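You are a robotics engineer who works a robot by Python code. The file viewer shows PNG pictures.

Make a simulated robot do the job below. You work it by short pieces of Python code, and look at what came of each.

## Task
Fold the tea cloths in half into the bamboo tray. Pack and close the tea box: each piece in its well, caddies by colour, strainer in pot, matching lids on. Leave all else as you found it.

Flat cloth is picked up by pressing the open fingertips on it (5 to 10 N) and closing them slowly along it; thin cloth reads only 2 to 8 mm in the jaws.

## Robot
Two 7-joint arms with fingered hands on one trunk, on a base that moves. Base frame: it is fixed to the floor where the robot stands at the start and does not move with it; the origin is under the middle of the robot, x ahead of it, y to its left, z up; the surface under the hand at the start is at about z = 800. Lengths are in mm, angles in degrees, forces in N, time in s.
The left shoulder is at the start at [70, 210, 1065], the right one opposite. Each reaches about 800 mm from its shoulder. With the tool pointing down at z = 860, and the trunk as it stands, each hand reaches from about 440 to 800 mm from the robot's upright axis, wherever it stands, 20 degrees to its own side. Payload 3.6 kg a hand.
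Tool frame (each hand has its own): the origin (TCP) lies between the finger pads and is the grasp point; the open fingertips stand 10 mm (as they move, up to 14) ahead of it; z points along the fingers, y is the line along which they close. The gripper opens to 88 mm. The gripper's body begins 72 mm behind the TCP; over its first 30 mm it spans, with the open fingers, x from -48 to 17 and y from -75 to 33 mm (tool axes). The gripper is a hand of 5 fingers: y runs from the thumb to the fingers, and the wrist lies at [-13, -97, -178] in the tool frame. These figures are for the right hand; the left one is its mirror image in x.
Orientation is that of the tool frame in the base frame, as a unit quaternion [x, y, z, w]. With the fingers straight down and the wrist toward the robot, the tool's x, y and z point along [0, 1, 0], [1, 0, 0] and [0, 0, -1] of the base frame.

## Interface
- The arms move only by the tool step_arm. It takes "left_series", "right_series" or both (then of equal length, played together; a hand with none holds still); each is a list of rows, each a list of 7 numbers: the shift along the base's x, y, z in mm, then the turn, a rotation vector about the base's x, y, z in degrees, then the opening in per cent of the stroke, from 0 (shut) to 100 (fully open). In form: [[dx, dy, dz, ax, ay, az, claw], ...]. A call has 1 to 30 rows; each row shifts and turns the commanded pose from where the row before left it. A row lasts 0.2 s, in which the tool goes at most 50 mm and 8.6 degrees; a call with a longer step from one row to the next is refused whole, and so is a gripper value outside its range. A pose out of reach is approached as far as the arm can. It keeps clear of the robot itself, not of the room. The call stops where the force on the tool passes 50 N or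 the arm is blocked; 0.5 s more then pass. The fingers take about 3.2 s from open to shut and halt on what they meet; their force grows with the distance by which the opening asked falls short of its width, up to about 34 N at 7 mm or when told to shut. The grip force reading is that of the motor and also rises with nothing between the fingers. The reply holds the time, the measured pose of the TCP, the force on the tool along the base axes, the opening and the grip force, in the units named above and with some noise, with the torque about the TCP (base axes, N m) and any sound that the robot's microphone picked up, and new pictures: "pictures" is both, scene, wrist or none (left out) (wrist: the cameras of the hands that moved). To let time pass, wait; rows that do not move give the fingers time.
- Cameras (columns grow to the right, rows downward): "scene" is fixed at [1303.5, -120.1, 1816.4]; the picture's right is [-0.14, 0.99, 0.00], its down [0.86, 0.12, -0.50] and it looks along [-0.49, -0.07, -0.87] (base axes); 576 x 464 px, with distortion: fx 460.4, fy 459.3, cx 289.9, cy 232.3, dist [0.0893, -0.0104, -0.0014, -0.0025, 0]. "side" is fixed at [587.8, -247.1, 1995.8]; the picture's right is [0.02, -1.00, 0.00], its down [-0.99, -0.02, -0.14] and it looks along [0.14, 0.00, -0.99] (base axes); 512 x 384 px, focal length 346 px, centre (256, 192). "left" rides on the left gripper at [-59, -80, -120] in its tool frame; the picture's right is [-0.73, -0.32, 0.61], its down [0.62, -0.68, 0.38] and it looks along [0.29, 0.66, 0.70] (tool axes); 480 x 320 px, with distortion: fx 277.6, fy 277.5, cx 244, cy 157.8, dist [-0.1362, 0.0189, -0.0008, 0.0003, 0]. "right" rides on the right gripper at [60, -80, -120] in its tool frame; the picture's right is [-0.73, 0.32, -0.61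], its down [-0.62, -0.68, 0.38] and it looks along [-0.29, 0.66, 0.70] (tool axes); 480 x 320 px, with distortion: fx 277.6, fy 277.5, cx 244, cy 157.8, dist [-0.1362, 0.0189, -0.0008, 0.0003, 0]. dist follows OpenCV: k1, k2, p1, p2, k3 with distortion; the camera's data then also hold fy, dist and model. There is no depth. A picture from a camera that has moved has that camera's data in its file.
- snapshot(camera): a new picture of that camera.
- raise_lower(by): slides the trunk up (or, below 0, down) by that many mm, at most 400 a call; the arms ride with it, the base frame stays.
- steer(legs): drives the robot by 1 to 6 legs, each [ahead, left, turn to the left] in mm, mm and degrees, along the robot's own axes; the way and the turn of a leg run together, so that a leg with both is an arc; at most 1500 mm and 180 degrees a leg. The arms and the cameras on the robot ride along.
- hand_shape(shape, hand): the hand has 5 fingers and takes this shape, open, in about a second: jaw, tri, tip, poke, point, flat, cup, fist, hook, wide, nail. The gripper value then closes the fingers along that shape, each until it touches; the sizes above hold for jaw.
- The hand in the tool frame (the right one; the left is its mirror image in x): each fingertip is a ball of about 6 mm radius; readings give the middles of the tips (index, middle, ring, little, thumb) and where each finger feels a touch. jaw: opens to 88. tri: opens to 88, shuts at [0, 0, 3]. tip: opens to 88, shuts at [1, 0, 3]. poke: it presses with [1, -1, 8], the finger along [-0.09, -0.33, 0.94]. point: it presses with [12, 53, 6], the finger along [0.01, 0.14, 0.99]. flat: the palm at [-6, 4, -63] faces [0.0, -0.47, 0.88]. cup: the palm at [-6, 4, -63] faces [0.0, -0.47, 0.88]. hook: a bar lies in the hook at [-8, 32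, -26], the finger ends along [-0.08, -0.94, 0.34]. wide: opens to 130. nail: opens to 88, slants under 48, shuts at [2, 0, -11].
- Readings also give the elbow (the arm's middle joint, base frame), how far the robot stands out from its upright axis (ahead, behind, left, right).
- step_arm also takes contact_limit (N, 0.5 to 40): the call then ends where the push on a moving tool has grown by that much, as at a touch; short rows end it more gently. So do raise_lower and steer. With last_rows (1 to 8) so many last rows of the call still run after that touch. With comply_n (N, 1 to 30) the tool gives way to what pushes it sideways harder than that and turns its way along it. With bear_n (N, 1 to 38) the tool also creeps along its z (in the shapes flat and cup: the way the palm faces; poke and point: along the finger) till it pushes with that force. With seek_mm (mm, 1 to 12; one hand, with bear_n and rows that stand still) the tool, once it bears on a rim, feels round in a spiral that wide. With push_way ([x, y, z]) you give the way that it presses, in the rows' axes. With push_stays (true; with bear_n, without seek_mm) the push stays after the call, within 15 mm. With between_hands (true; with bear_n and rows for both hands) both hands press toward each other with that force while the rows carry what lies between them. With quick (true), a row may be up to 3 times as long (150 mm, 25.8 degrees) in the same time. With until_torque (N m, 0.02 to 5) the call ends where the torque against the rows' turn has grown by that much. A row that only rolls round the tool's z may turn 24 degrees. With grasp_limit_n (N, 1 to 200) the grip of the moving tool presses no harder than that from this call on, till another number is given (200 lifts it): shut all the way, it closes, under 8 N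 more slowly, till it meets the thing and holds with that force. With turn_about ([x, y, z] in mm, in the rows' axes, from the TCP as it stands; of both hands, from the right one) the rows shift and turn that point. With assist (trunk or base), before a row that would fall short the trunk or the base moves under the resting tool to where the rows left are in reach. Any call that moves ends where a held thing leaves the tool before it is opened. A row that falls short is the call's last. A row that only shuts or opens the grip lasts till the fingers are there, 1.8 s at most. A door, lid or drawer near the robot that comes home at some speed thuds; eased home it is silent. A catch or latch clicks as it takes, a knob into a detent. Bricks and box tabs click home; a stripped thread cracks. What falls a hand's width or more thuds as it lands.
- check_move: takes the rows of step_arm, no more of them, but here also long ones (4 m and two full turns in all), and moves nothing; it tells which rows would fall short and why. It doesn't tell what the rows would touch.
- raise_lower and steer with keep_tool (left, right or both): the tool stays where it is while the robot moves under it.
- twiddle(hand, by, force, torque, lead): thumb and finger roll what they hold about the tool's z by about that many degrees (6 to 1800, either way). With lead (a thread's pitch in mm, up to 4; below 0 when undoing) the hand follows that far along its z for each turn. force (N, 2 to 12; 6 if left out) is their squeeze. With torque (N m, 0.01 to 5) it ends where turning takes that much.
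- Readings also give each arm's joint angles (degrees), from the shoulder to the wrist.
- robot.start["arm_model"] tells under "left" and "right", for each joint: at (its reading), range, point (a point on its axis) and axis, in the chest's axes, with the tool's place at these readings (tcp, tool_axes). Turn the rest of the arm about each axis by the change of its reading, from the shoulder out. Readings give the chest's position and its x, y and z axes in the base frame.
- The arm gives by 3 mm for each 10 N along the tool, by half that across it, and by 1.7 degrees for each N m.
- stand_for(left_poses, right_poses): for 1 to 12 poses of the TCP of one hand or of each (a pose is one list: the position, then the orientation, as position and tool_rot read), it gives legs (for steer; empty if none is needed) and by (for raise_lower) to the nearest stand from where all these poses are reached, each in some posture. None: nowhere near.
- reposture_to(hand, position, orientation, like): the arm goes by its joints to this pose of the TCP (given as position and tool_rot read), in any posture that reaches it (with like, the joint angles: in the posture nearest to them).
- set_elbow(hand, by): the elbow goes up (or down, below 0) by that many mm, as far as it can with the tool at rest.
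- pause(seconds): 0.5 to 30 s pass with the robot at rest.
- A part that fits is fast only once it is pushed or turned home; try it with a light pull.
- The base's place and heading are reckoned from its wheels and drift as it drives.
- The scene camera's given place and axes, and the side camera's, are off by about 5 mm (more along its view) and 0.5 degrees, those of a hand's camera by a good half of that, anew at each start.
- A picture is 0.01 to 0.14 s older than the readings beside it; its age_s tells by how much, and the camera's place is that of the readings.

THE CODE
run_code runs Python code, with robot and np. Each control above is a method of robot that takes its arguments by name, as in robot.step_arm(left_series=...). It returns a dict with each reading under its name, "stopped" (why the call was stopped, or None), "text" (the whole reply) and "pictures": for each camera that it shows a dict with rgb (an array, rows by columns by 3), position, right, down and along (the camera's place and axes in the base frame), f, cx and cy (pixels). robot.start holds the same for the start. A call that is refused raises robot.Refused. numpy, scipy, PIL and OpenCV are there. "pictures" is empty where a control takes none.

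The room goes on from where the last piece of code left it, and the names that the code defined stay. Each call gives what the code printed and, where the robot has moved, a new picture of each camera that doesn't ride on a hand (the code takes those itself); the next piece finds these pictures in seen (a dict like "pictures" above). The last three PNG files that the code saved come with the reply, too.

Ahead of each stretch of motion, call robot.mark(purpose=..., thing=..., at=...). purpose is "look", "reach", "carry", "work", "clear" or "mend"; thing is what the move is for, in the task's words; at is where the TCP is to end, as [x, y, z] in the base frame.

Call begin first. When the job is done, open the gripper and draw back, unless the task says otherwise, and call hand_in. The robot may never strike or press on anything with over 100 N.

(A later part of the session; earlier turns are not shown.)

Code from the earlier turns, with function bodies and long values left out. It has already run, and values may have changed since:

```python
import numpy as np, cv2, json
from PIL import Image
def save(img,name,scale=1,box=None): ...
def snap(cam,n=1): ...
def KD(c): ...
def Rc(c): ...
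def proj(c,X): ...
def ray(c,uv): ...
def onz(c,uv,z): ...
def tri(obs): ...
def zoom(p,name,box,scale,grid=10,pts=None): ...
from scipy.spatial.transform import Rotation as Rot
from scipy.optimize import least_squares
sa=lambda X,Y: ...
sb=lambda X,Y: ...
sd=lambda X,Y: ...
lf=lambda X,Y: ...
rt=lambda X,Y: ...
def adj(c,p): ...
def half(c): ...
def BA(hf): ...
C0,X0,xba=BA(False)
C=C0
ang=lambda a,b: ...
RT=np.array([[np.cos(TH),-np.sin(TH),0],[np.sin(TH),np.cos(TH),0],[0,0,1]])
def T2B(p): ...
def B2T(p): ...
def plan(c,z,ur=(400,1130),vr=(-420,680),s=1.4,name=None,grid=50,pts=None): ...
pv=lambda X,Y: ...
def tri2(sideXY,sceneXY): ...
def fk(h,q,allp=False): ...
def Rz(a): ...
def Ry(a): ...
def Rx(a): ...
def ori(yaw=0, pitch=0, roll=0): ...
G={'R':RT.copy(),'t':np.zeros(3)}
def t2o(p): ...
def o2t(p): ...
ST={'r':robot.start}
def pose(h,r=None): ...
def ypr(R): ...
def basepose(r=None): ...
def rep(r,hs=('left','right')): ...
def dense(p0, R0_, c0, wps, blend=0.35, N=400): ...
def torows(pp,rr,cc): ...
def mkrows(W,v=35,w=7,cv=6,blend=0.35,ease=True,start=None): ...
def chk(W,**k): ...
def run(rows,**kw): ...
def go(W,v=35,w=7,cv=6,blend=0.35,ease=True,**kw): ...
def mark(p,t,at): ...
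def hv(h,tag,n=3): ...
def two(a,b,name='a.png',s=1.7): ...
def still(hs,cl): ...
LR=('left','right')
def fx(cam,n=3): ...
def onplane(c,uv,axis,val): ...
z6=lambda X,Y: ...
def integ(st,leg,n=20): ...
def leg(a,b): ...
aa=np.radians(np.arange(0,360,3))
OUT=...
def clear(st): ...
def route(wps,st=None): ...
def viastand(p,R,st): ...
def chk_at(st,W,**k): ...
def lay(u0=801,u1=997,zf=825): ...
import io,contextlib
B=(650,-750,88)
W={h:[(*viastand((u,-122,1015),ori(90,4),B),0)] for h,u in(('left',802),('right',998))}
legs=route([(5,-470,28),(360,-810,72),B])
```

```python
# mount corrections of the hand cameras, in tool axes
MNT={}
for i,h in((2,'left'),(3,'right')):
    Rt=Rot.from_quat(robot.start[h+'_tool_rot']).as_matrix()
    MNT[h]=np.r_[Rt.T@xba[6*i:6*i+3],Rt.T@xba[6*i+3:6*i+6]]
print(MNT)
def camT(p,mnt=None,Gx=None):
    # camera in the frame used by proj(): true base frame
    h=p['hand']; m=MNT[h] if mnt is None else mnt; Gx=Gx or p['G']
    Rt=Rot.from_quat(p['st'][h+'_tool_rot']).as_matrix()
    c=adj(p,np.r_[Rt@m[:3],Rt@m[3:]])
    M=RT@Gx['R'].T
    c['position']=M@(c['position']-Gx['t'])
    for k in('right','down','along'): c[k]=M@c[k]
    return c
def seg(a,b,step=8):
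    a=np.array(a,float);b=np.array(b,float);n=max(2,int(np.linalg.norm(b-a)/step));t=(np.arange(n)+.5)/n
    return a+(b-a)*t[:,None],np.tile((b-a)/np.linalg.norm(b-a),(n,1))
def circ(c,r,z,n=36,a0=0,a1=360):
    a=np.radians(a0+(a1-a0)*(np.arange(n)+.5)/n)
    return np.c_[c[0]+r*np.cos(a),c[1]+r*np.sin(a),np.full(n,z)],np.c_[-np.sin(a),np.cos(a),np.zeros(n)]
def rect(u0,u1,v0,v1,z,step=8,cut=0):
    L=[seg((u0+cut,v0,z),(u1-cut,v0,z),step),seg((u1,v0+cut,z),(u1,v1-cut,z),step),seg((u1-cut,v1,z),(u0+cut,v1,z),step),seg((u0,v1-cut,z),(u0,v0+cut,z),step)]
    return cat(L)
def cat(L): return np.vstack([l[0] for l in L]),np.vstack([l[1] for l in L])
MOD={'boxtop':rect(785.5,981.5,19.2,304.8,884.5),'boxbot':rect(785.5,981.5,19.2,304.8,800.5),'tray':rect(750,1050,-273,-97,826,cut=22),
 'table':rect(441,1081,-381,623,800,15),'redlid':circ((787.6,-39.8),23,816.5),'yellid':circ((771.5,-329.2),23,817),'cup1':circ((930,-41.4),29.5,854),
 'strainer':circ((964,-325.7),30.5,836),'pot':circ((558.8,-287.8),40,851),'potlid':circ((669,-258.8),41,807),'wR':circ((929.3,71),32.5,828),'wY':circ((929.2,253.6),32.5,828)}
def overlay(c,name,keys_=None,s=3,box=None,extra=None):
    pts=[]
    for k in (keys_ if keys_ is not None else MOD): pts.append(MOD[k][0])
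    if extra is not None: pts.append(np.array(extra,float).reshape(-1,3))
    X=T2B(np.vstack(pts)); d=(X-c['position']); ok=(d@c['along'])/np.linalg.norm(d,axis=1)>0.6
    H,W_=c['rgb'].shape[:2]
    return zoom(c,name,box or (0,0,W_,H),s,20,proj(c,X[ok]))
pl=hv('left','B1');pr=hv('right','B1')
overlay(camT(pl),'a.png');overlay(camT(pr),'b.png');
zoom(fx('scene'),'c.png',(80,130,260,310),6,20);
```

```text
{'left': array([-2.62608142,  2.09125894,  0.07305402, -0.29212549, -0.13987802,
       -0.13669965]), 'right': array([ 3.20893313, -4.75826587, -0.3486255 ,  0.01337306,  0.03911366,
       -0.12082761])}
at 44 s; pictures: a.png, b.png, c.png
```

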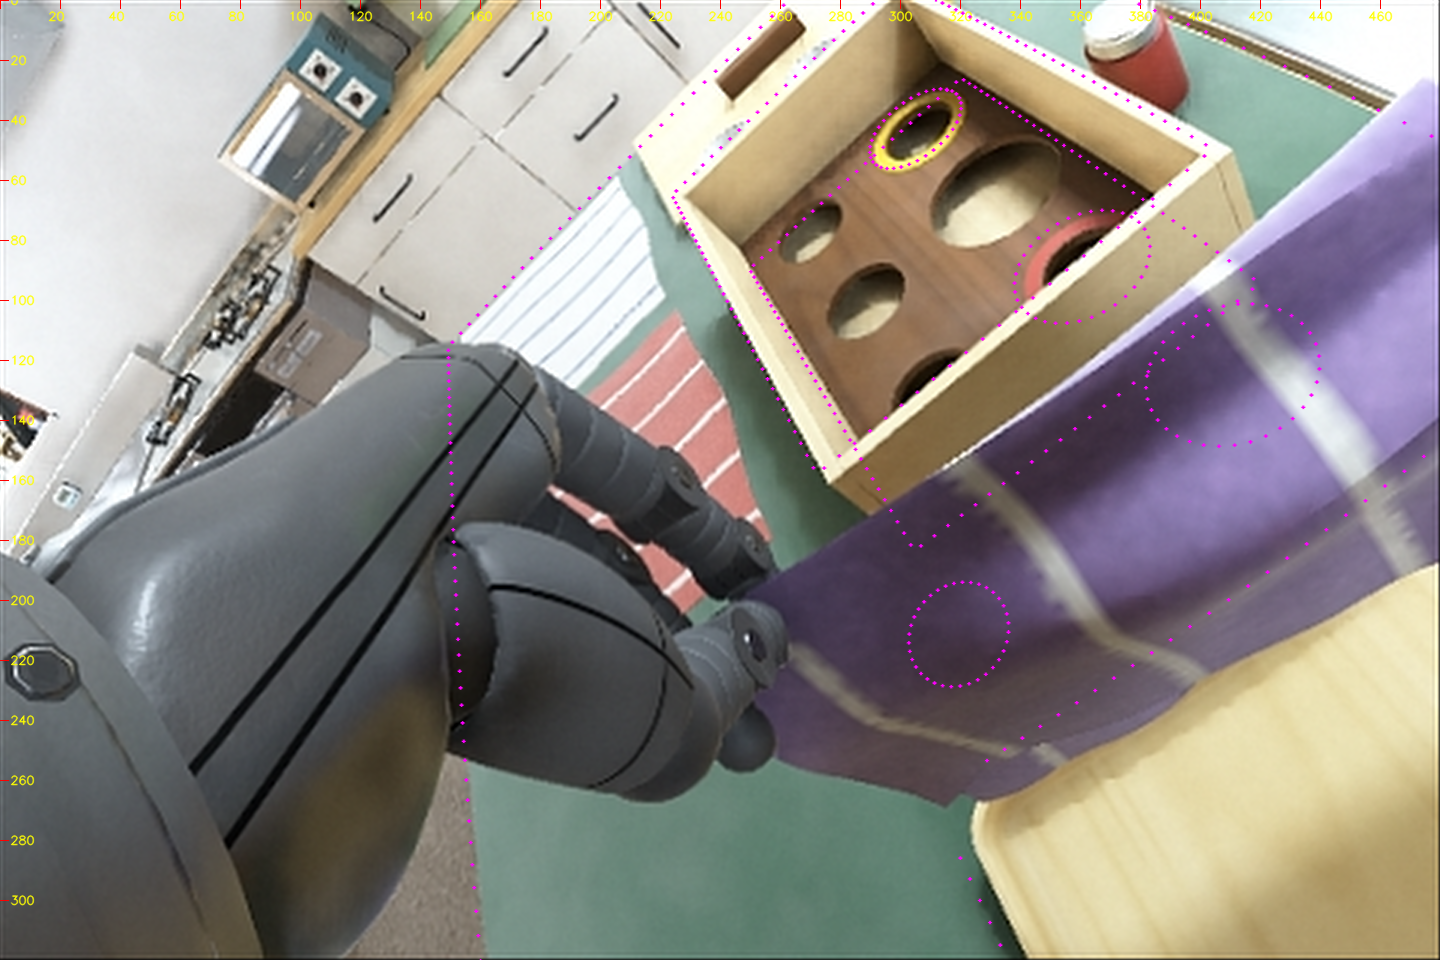

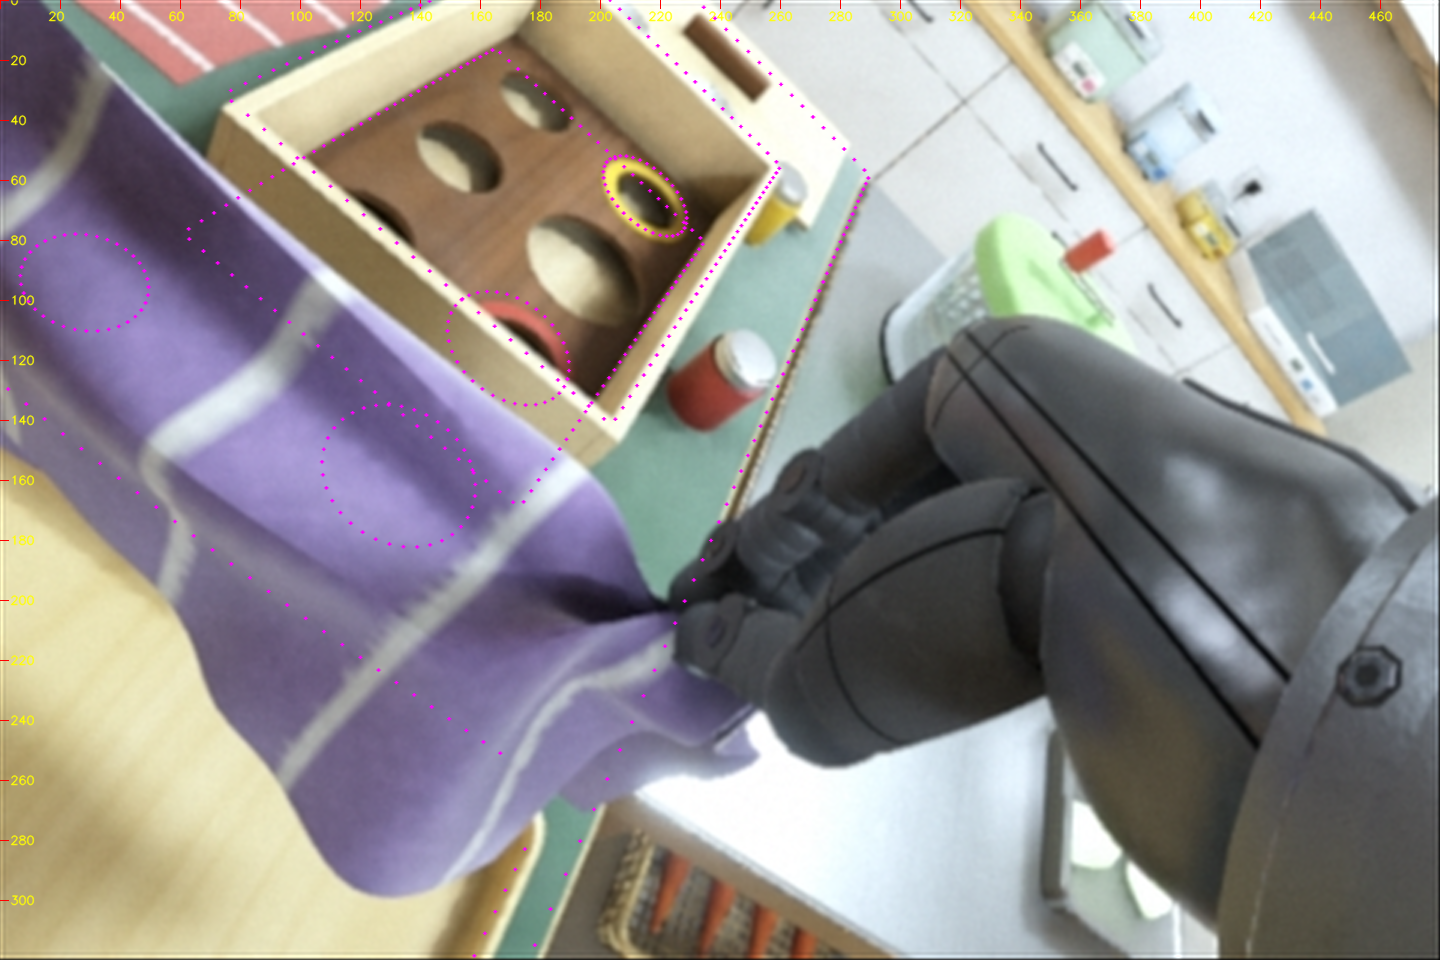

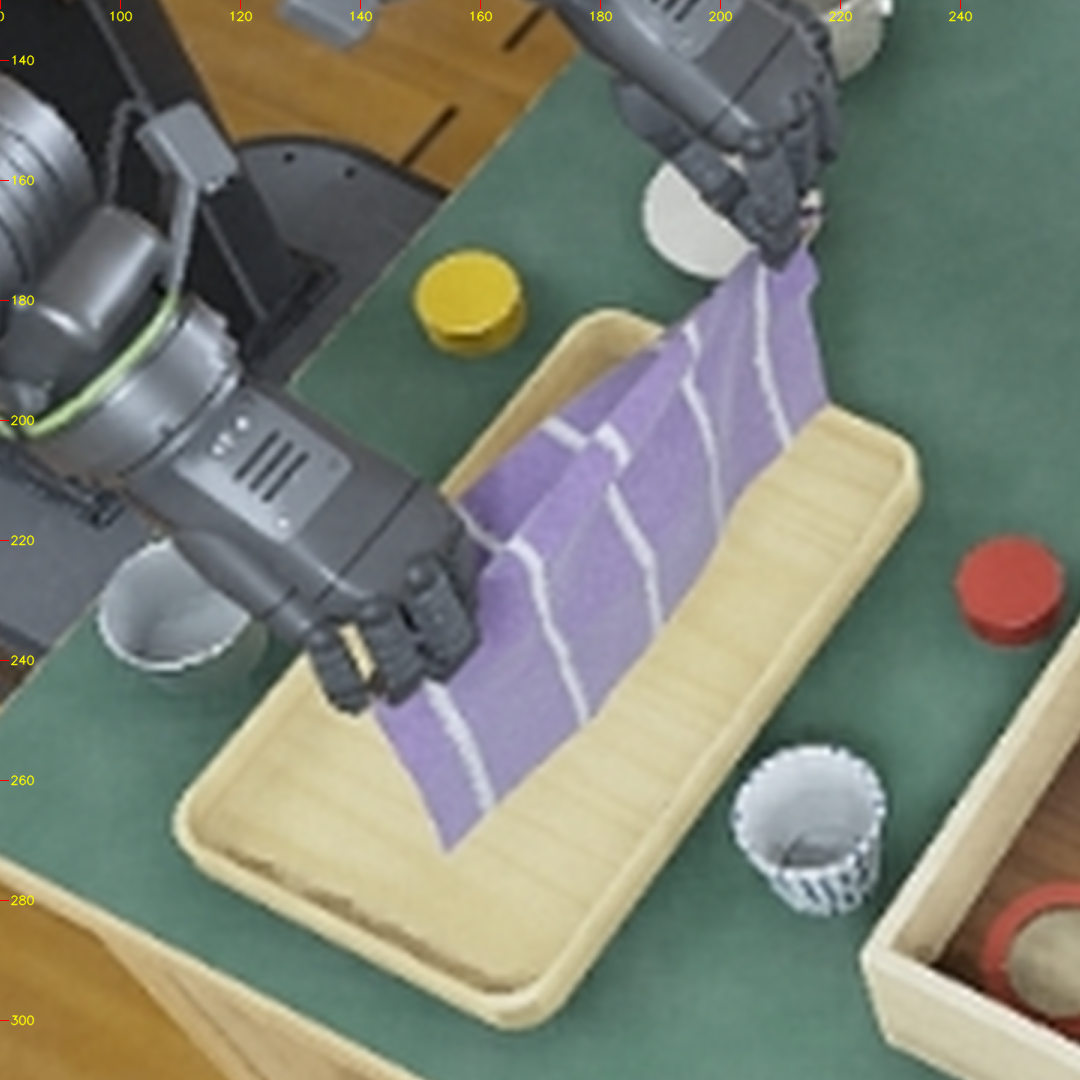

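```python
PT={'BNR':(785.5,19.2,884.5),'BFR':(981.5,19.2,884.5),'BNL':(785.5,304.8,884.5),'BFL':(981.5,304.8,884.5),'bNR':(785.5,19.2,800.3),'bNL':(785.5,304.8,800.3)}
for k in X0:
    if k[0] in 'RW': PT[k]=B2T(X0[k])
def Gmod(G0,x,c0=(850,0)):
    # true = Rz(x2)*(old-c0)+c0+(x0,x1)
    c0=np.r_[c0,0.];R=G0['R']@Rz(-x[2]);t=G0['t']+G0['R']@c0-R@(c0+[x[0],x[1],0]);return {'R':R,'t':t}
def reloc(obs,apply=True,sig=(15,15,1.5)):
    G0={k:v.copy() for k,v in G.items()}
    def res(x):
        Gx=Gmod(G0,x);r=[]
        for p,k,uv in obs: r+=list(proj(camT(p,Gx=Gx),T2B(PT[k] if isinstance(k,str) else k))[0]-np.array(uv))
        return np.r_[r,x/np.array(sig)]
    s=least_squares(res,np.zeros(3),loss='soft_l1');print('drift',s.x.round(2),'res',s.fun[:-3].round(1))
    if apply:
        G.update(Gmod(G0,s.x))
        for p,_,_ in obs: p['G']={k:v.copy() for k,v in G.items()}
q3=lambda X,Y:(X/3,Y/3)
reloc([(pl,'BNR',q3(828,482)),(pl,'BFR',q3(1229,149)),(pl,'BNL',q3(673,194)),(pl,'RFL',q3(679,313)),(pl,'WFR',q3(665,297)),(pl,'WFL',q3(619,177)),
 (pr,'BNR',q3(222,108)),(pr,'BFR',q3(620,441)),(pr,'BFL',q3(779,170)),(pr,'RFR',q3(183,87))])
rep(ST['r'])
sd_=fx('side')
overlay(camT(pl),'a.png');overlay(camT(pr),'b.png');
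zoom(sd_,'c.png',(280,110,400,250),8,20);
```

```text
drift [-4.86  5.77 -0.62] res [ 0.7 -1.7  0.4 -1.5  0.8  0.9 -0.6 -1.5  0.4 -0.5 -0.6 -0.3 -0.6 -0.1
 -1.4 -0.9  0.5 -0.1 -2.7 -0.6]
t 42.5 stopped None base [ 640.7 -747.4   88.2] chest z 1064.7
  left [ 794.4 -123.7 1013.9] ypr [89.7  4.4 -0.1] F [ 1.3  0.  -0.3] M [-0.01, 0.0, -0.04] w 0.0 gf 34.5 q [107. -11. -93.  50.  69. -77.  66.]
  right [ 990.3 -124.4 1013.6] ypr [89.8  3.9  0.3] F [-1.9  0.3  0.4] M [-0.08, -0.05, -0.06] w 0.0 gf 34.1 q [-42. 136.  35.  83. 108. -41.  26.]
at 44 s; pictures: a.png, b.png, c.png
```

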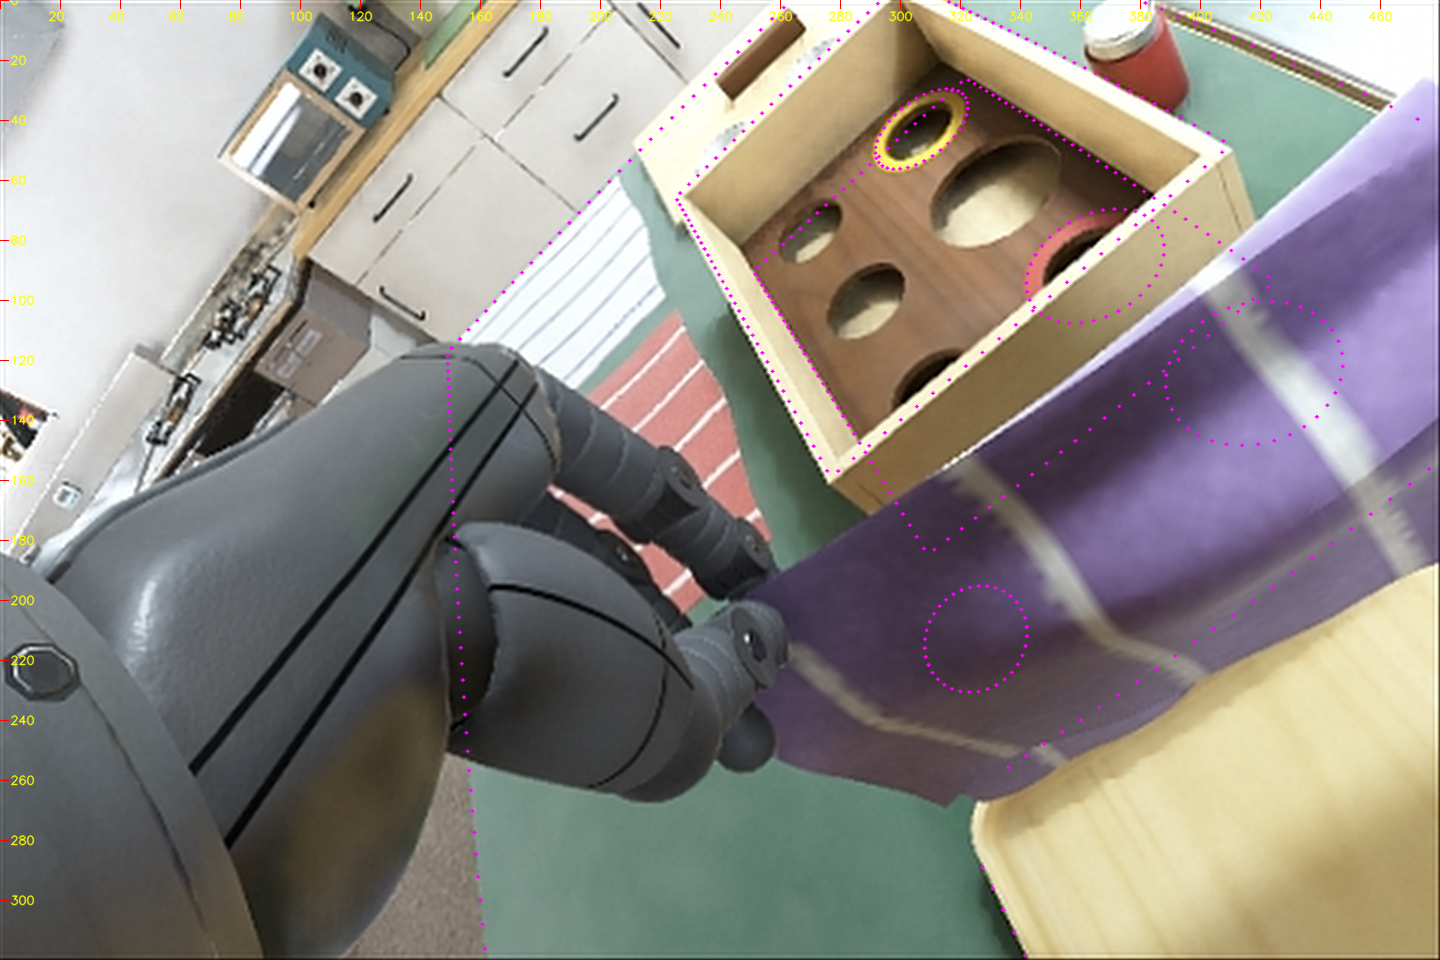

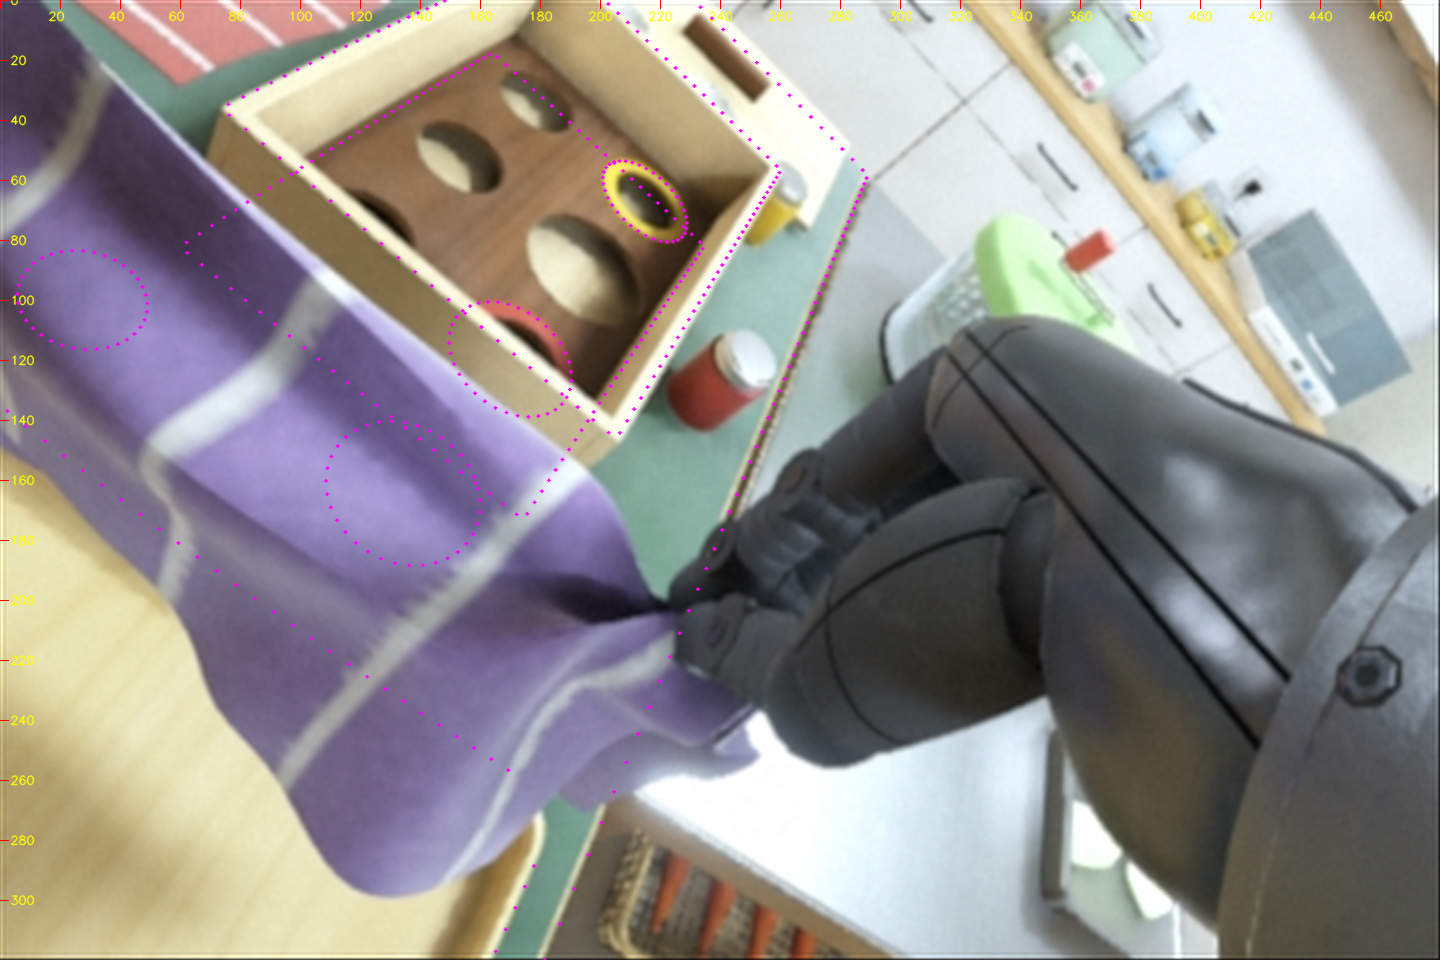

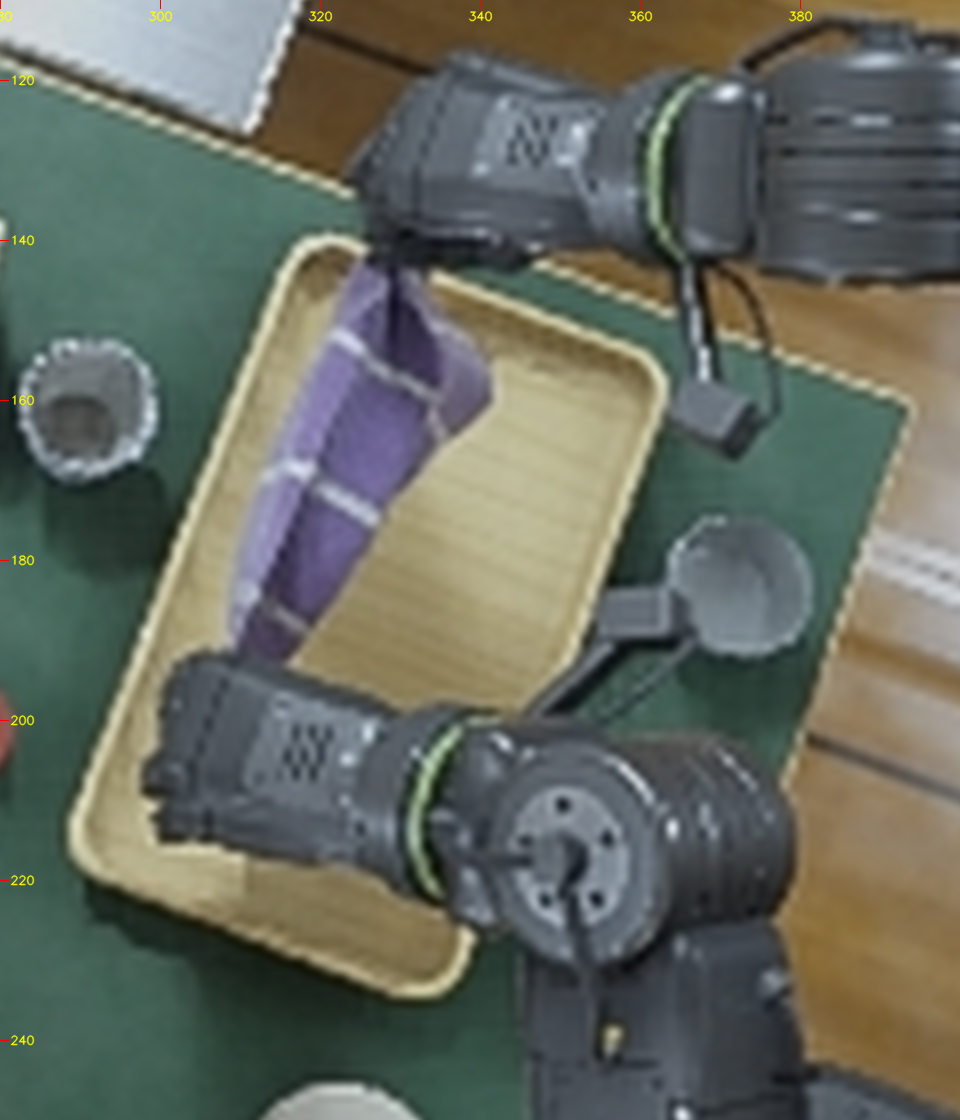

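```python
def triT(obs):
    X,e=tri([(c,np.array(uv,float)) for c,uv in obs]); return B2T(X).round(1),e
cl,cr=camT(pl),camT(pr)
print(triT([(cl,q3(1425,570)),(cr,q3(165,600))]))
print(triT([(cl,q3(1205,685)),(cr,q3(15,440))]))
print(triT([(C['side'],(280+493/8,110+385/8)),(cr,q3(390,897))]))
z6=lambda X,Y:(80+X/6,130+Y/6)
print(onplane(C['scene'],[z6(830,405),z6(790,447),z6(720,527),z6(657,635),z6(585,722),z6(490,808),z6(447,853)],1,-122).round())
print(onplane(cl,[q3(945,806),q3(1065,765)],1,-128).round())
W={h:[((u,-248,975),ori(90,0),0),((u,-246,925),None,0),((u,-135,826),ori(90,-8),0),((u,-125,900),ori(90,0),0)] for h,u in(('left',803),('right',999))}
chk(W);
```

```text
(array([ 902.4, -151.4,  929.1]), [array([-1.3, -1.8]), array([-1.6,  1.5])])
(array([ 851.6, -140.6,  920.5]), [array([-1.5, -2.6]), array([-2.4,  2. ])])
(array([ 973.4, -181.6,  948.9]), [array([ 0.1, -0.5]), array([-2.3, -0.7])])
[[ 782. -122.  885.]
 [ 810. -122.  891.]
 [ 858. -122.  898.]
 [ 905. -122.  885.]
 [ 951. -122.  890.]
 [1003. -122.  909.]
 [1026. -122.  914.]]
[[ 776. -128.  908.]
 [ 806. -128.  885.]]
13 rows: every row is in reach
left fingertips at the last pose, as now bent (base frame): [[720.0, -397.0, 896.0], [700.0, -415.0, 904.0], [689.0, -400.0, 899.0], [677.0, -393.0, 910.0], [714.0, -402.0, 903.0]]
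right fingertips at the last pose, as now bent (base frame): [[892.0, -465.0, 897.0], [905.0, -473.0, 898.0], [917.0, -480.0, 901.0], [930.0, -484.0, 911.0], [893.0, -475.0, 901.0]]
at 44 s; pictures: scene, side
```

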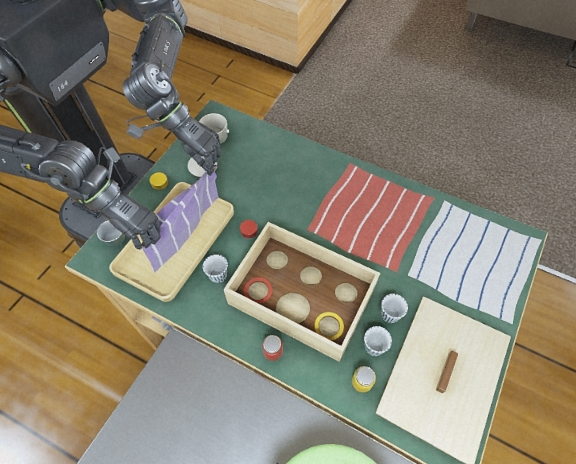

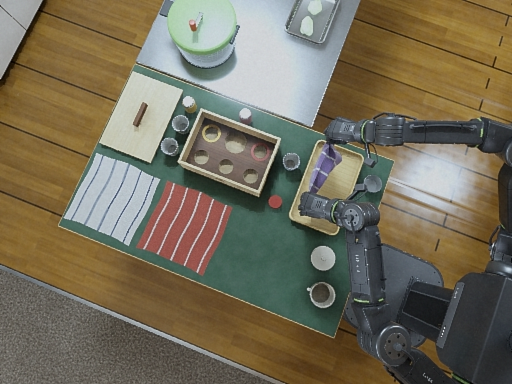

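```python
mark('carry','purple tea cloth',(892,-132,823))
W={h:[((u,-225,985),ori(90,0),0),((u,-255,945),None,0),((u,-238,915),None,0),((u,-132,823),ori(90,-3),0)] for h,u in(('left',794),('right',990))}
r=go(W,v=14,blend=0.45)
two(hv('left','lay',1),hv('right','lay',1),'b.png')
zoom(fx('scene'),'c.png',(80,130,260,310),6,20);
```

```text
t 50.3 stopped None base [ 640.9 -747.4   88.2] chest z 1065.3
  left [ 792.9 -132.4  823.4] ypr [90.  -3.  -0.1] F [ 0.4 -0.2  1.4] M [-0.04, -0.03, -0.05] w 0.0 gf 19.7 q [ 86. -11. -96.  49.  58. -70.  71.]
  right [ 988.4 -132.6  823.7] ypr [89.9 -2.8 -0.1] F [-1.5 -0.6  0.2] M [0.05, -0.09, -0.05] w 0.0 gf 33.5 q [-62. 138.  31.  83.  95. -26.  38.]
  * left_touch [None, None, None, [37.7, 1.4, -5.0], None]
  * left joints allow a turn about the tool's z of [70.0, -20.0]
  * right joints allow a turn about the tool's z of [40.0, 0.0]
at 51 s; pictures: scene, side, b.png, c.png
```

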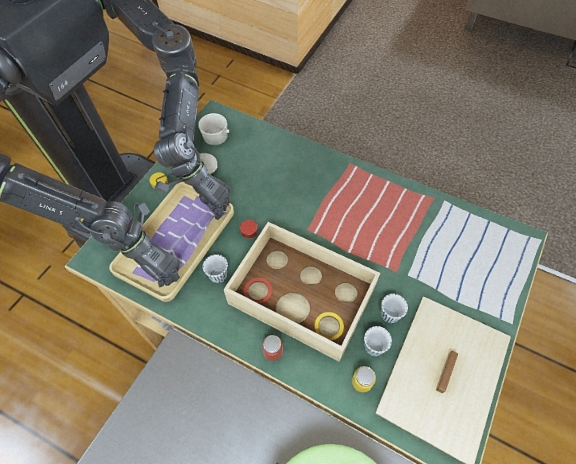

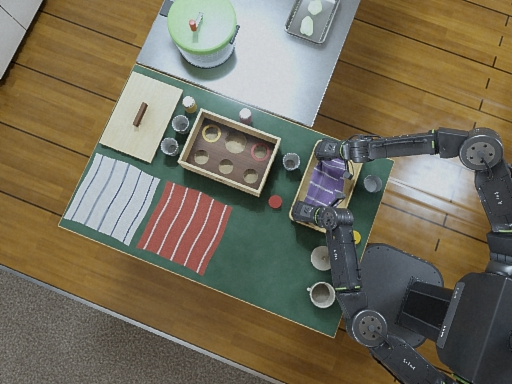

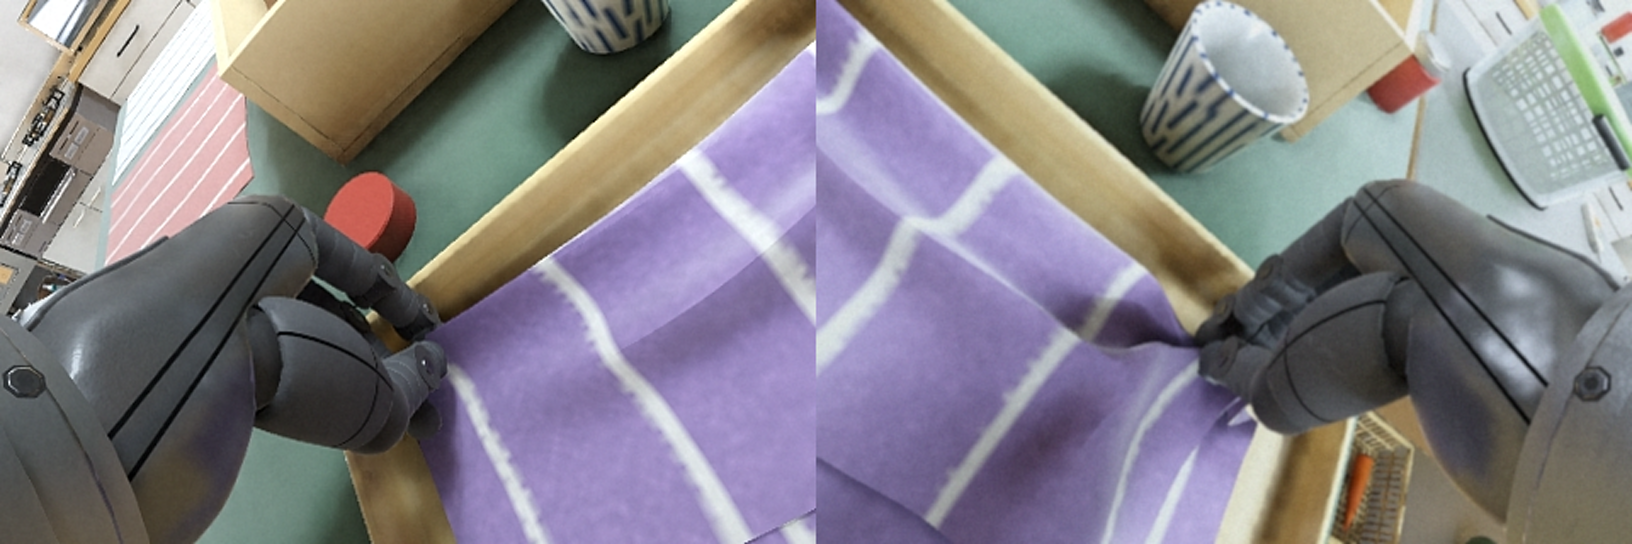

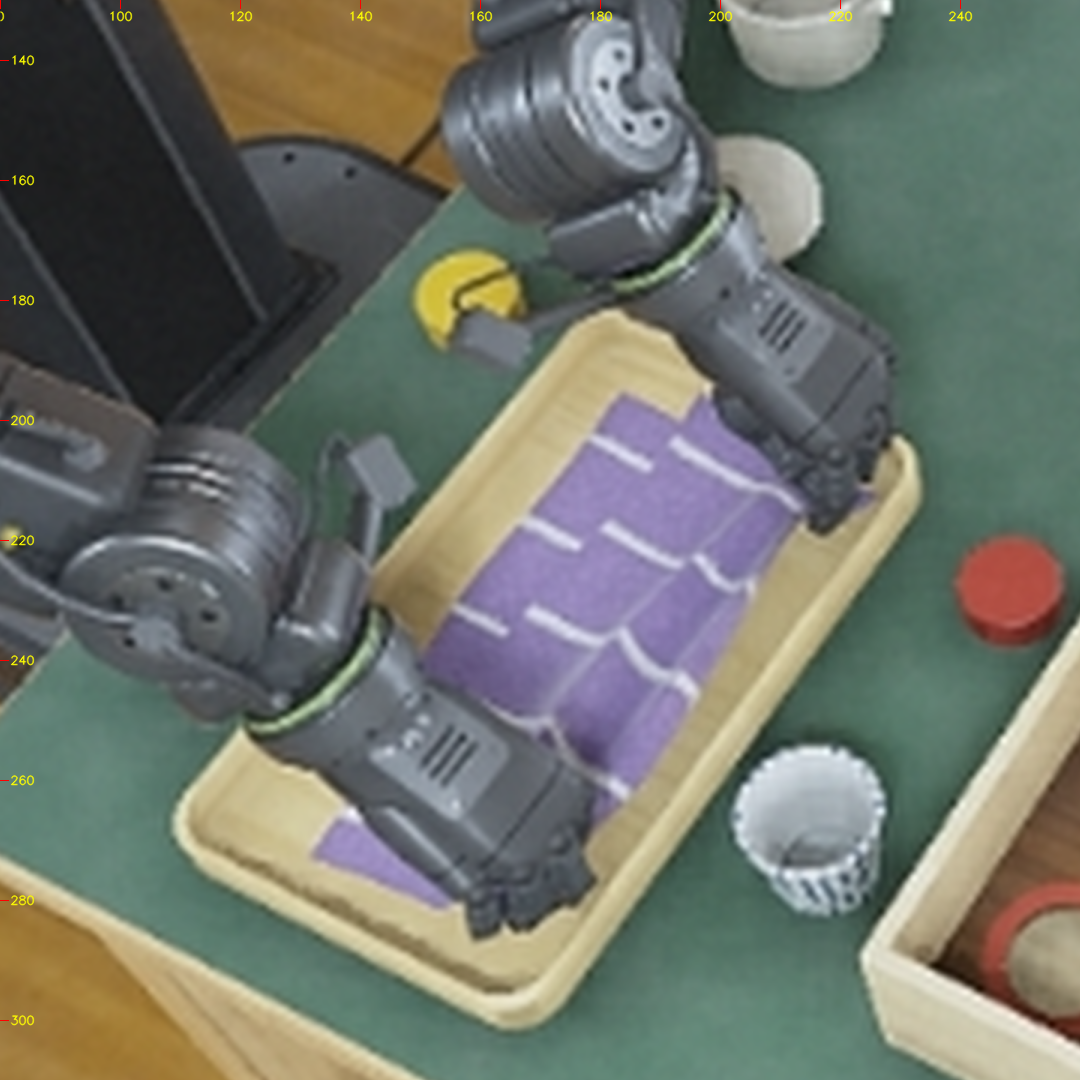

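```python
mark('clear','purple tea cloth',(892,-150,900))
r=run({h:[[0,0,1,0,0,0,25],[0,0,1,0,0,0,25],[0,0,1,0,0,0,25],[0,0,1,0,0,0,25],[0,0,2,0,0,0,25],[0,0,3,0,0,0,25]] for h in LR})
r=go({h:[((u,-134,860),None,30),((u,-175,915),ori(90,0),30)] for h,u in(('left',794),('right',990))},v=14)
pl=hv('left','laid',2);pr=hv('right','laid',2)
two(pl,pr,'b.png')
a=plan(fx('scene'),808,ur=(730,1070),vr=(-290,-80),s=2.5,grid=20);b=plan(camT(pl),808,ur=(730,1070),vr=(-290,-80),s=2.5,grid=20);c=plan(camT(pr),808,ur=(730,1070),vr=(-290,-80),s=2.5,grid=20)
Image.fromarray(np.hstack([a,b,c])).save('c.png')
```

```text
t 52.8 stopped None base [ 640.9 -747.4   88.2] chest z 1065.2
  left [ 792.8 -132.5  831.9] ypr [90.  -3.  -0.1] F [ 0.1 -0.4 -0.2] M [0.07, -0.03, 0.0] w 21.6 gf 0.1 q [ 87. -11. -95.  50.  58. -70.  71.]
  right [ 988.5 -132.2  832.8] ypr [89.9 -2.8 -0.1] F [ 0.1 -0.1 -0.6] M [0.04, -0.01, 0.0] w 21.8 gf 0.2 q [-61. 138.  32.  83.  96. -27.  37.]
  * left joints allow a turn about the tool's z of [70.0, -20.0]
  * right joints allow a turn about the tool's z of [50.0, -10.0]
t 55.1 stopped None base [ 640.9 -747.4   88.2] chest z 1064.1
  left [ 793.8 -174.7  915. ] ypr [90.  -0.2 -0.2] F [ 0.3 -0.1  0.5] M [-0.01, 0.08, 0.02] w 24.5 gf 0.0 q [ 98.  -6. -95.  69.  63. -79.  80.]
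  right [ 990.1 -175.5  915. ] ypr [89.9 -0.2  0.3] F [0.4 0.5 0. ] M [-0.03, 0.08, 0.02] w 25.0 gf 0.1 q [-43. 130.  28.  98.  92. -35.  40.]
  * left joints allow a turn about the tool's z of [100.0, -30.0]
  * right joints allow a turn about the tool's z of [70.0, -80.0]
at 55 s; pictures: scene, side, b.png, c.png
```

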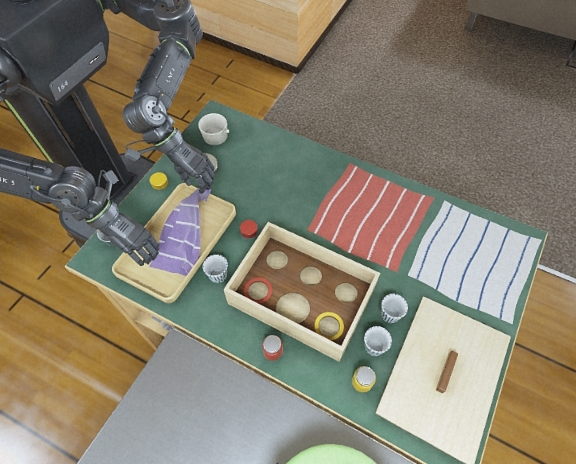

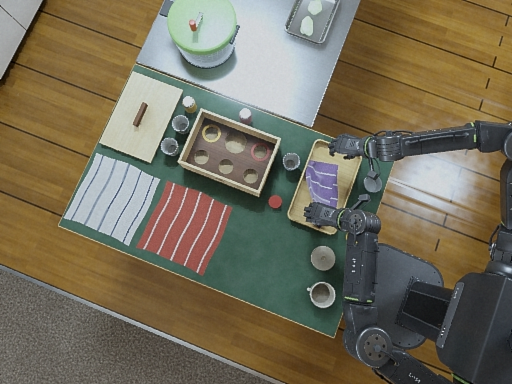

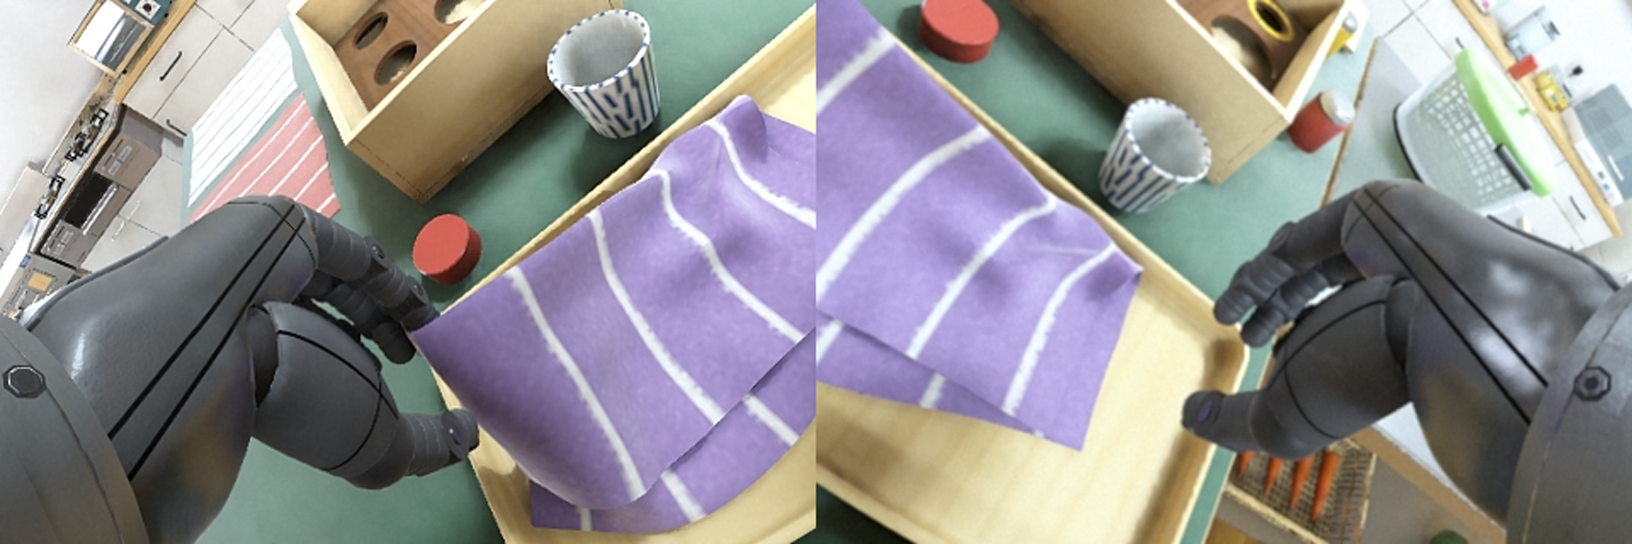

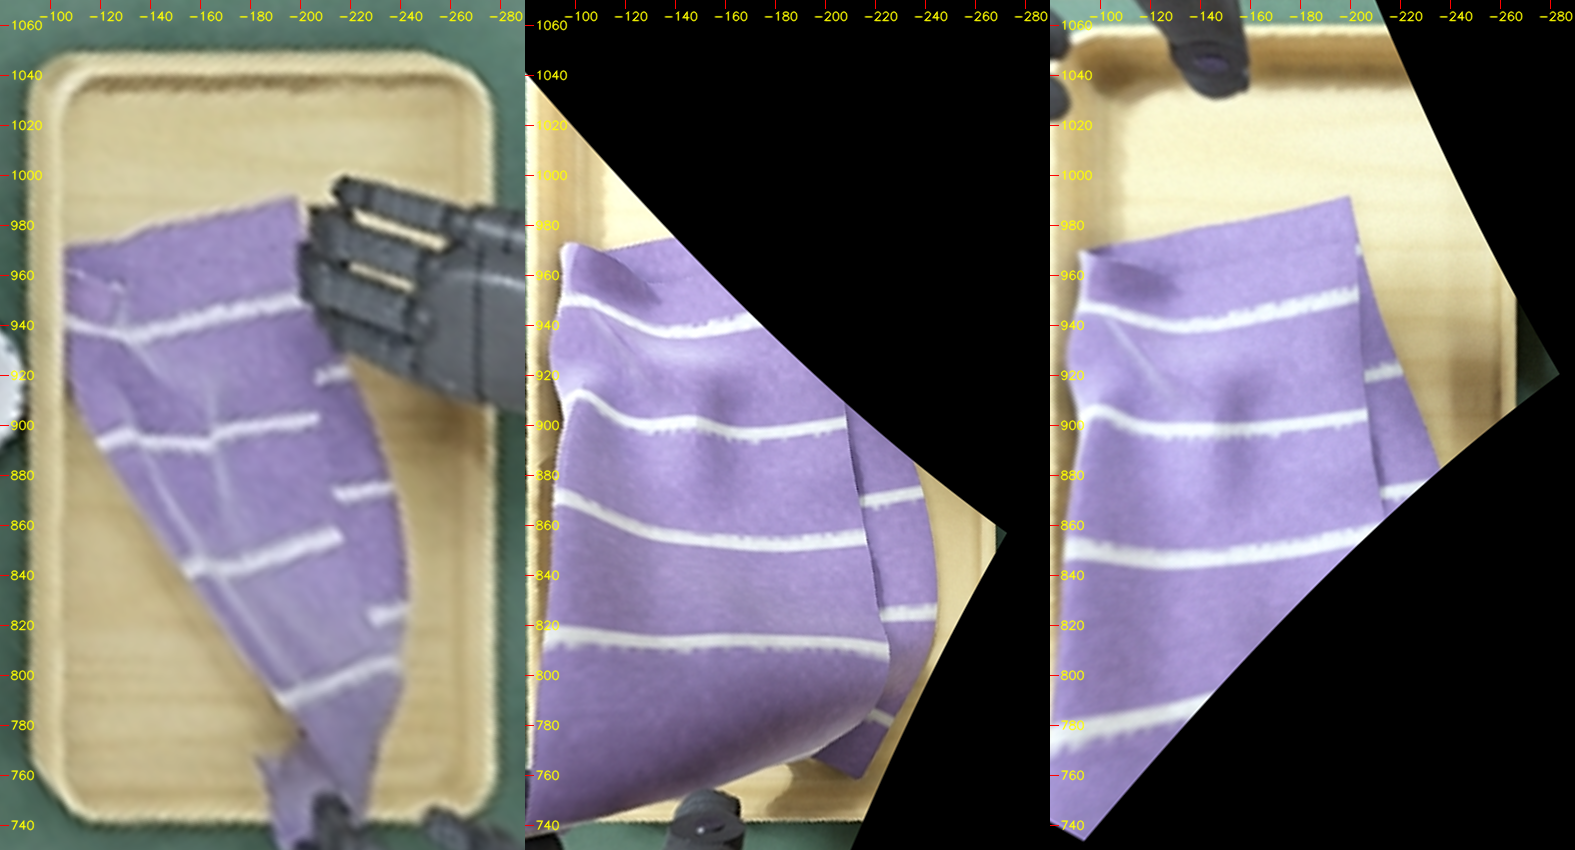

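```python
print(ST['r']['left_fingertips'])
zoom(fx('scene',5),'a.png',(130,150,250,290),8,20)
zoom(hv('left','stuck',4),'b.png',(170,100,480,320),5,20)
zoom(fx('side',5),'c.png',(280,130,380,250),8,20);
```

```text
[[-5.4, 18.9, 4.2], [8.9, 18.7, 2.9], [23.7, 19.0, -0.3], [34.8, 21.3, -9.5], [0.0, -19.7, 2.8]]
at 55 s; pictures: a.png, b.png, c.png
```

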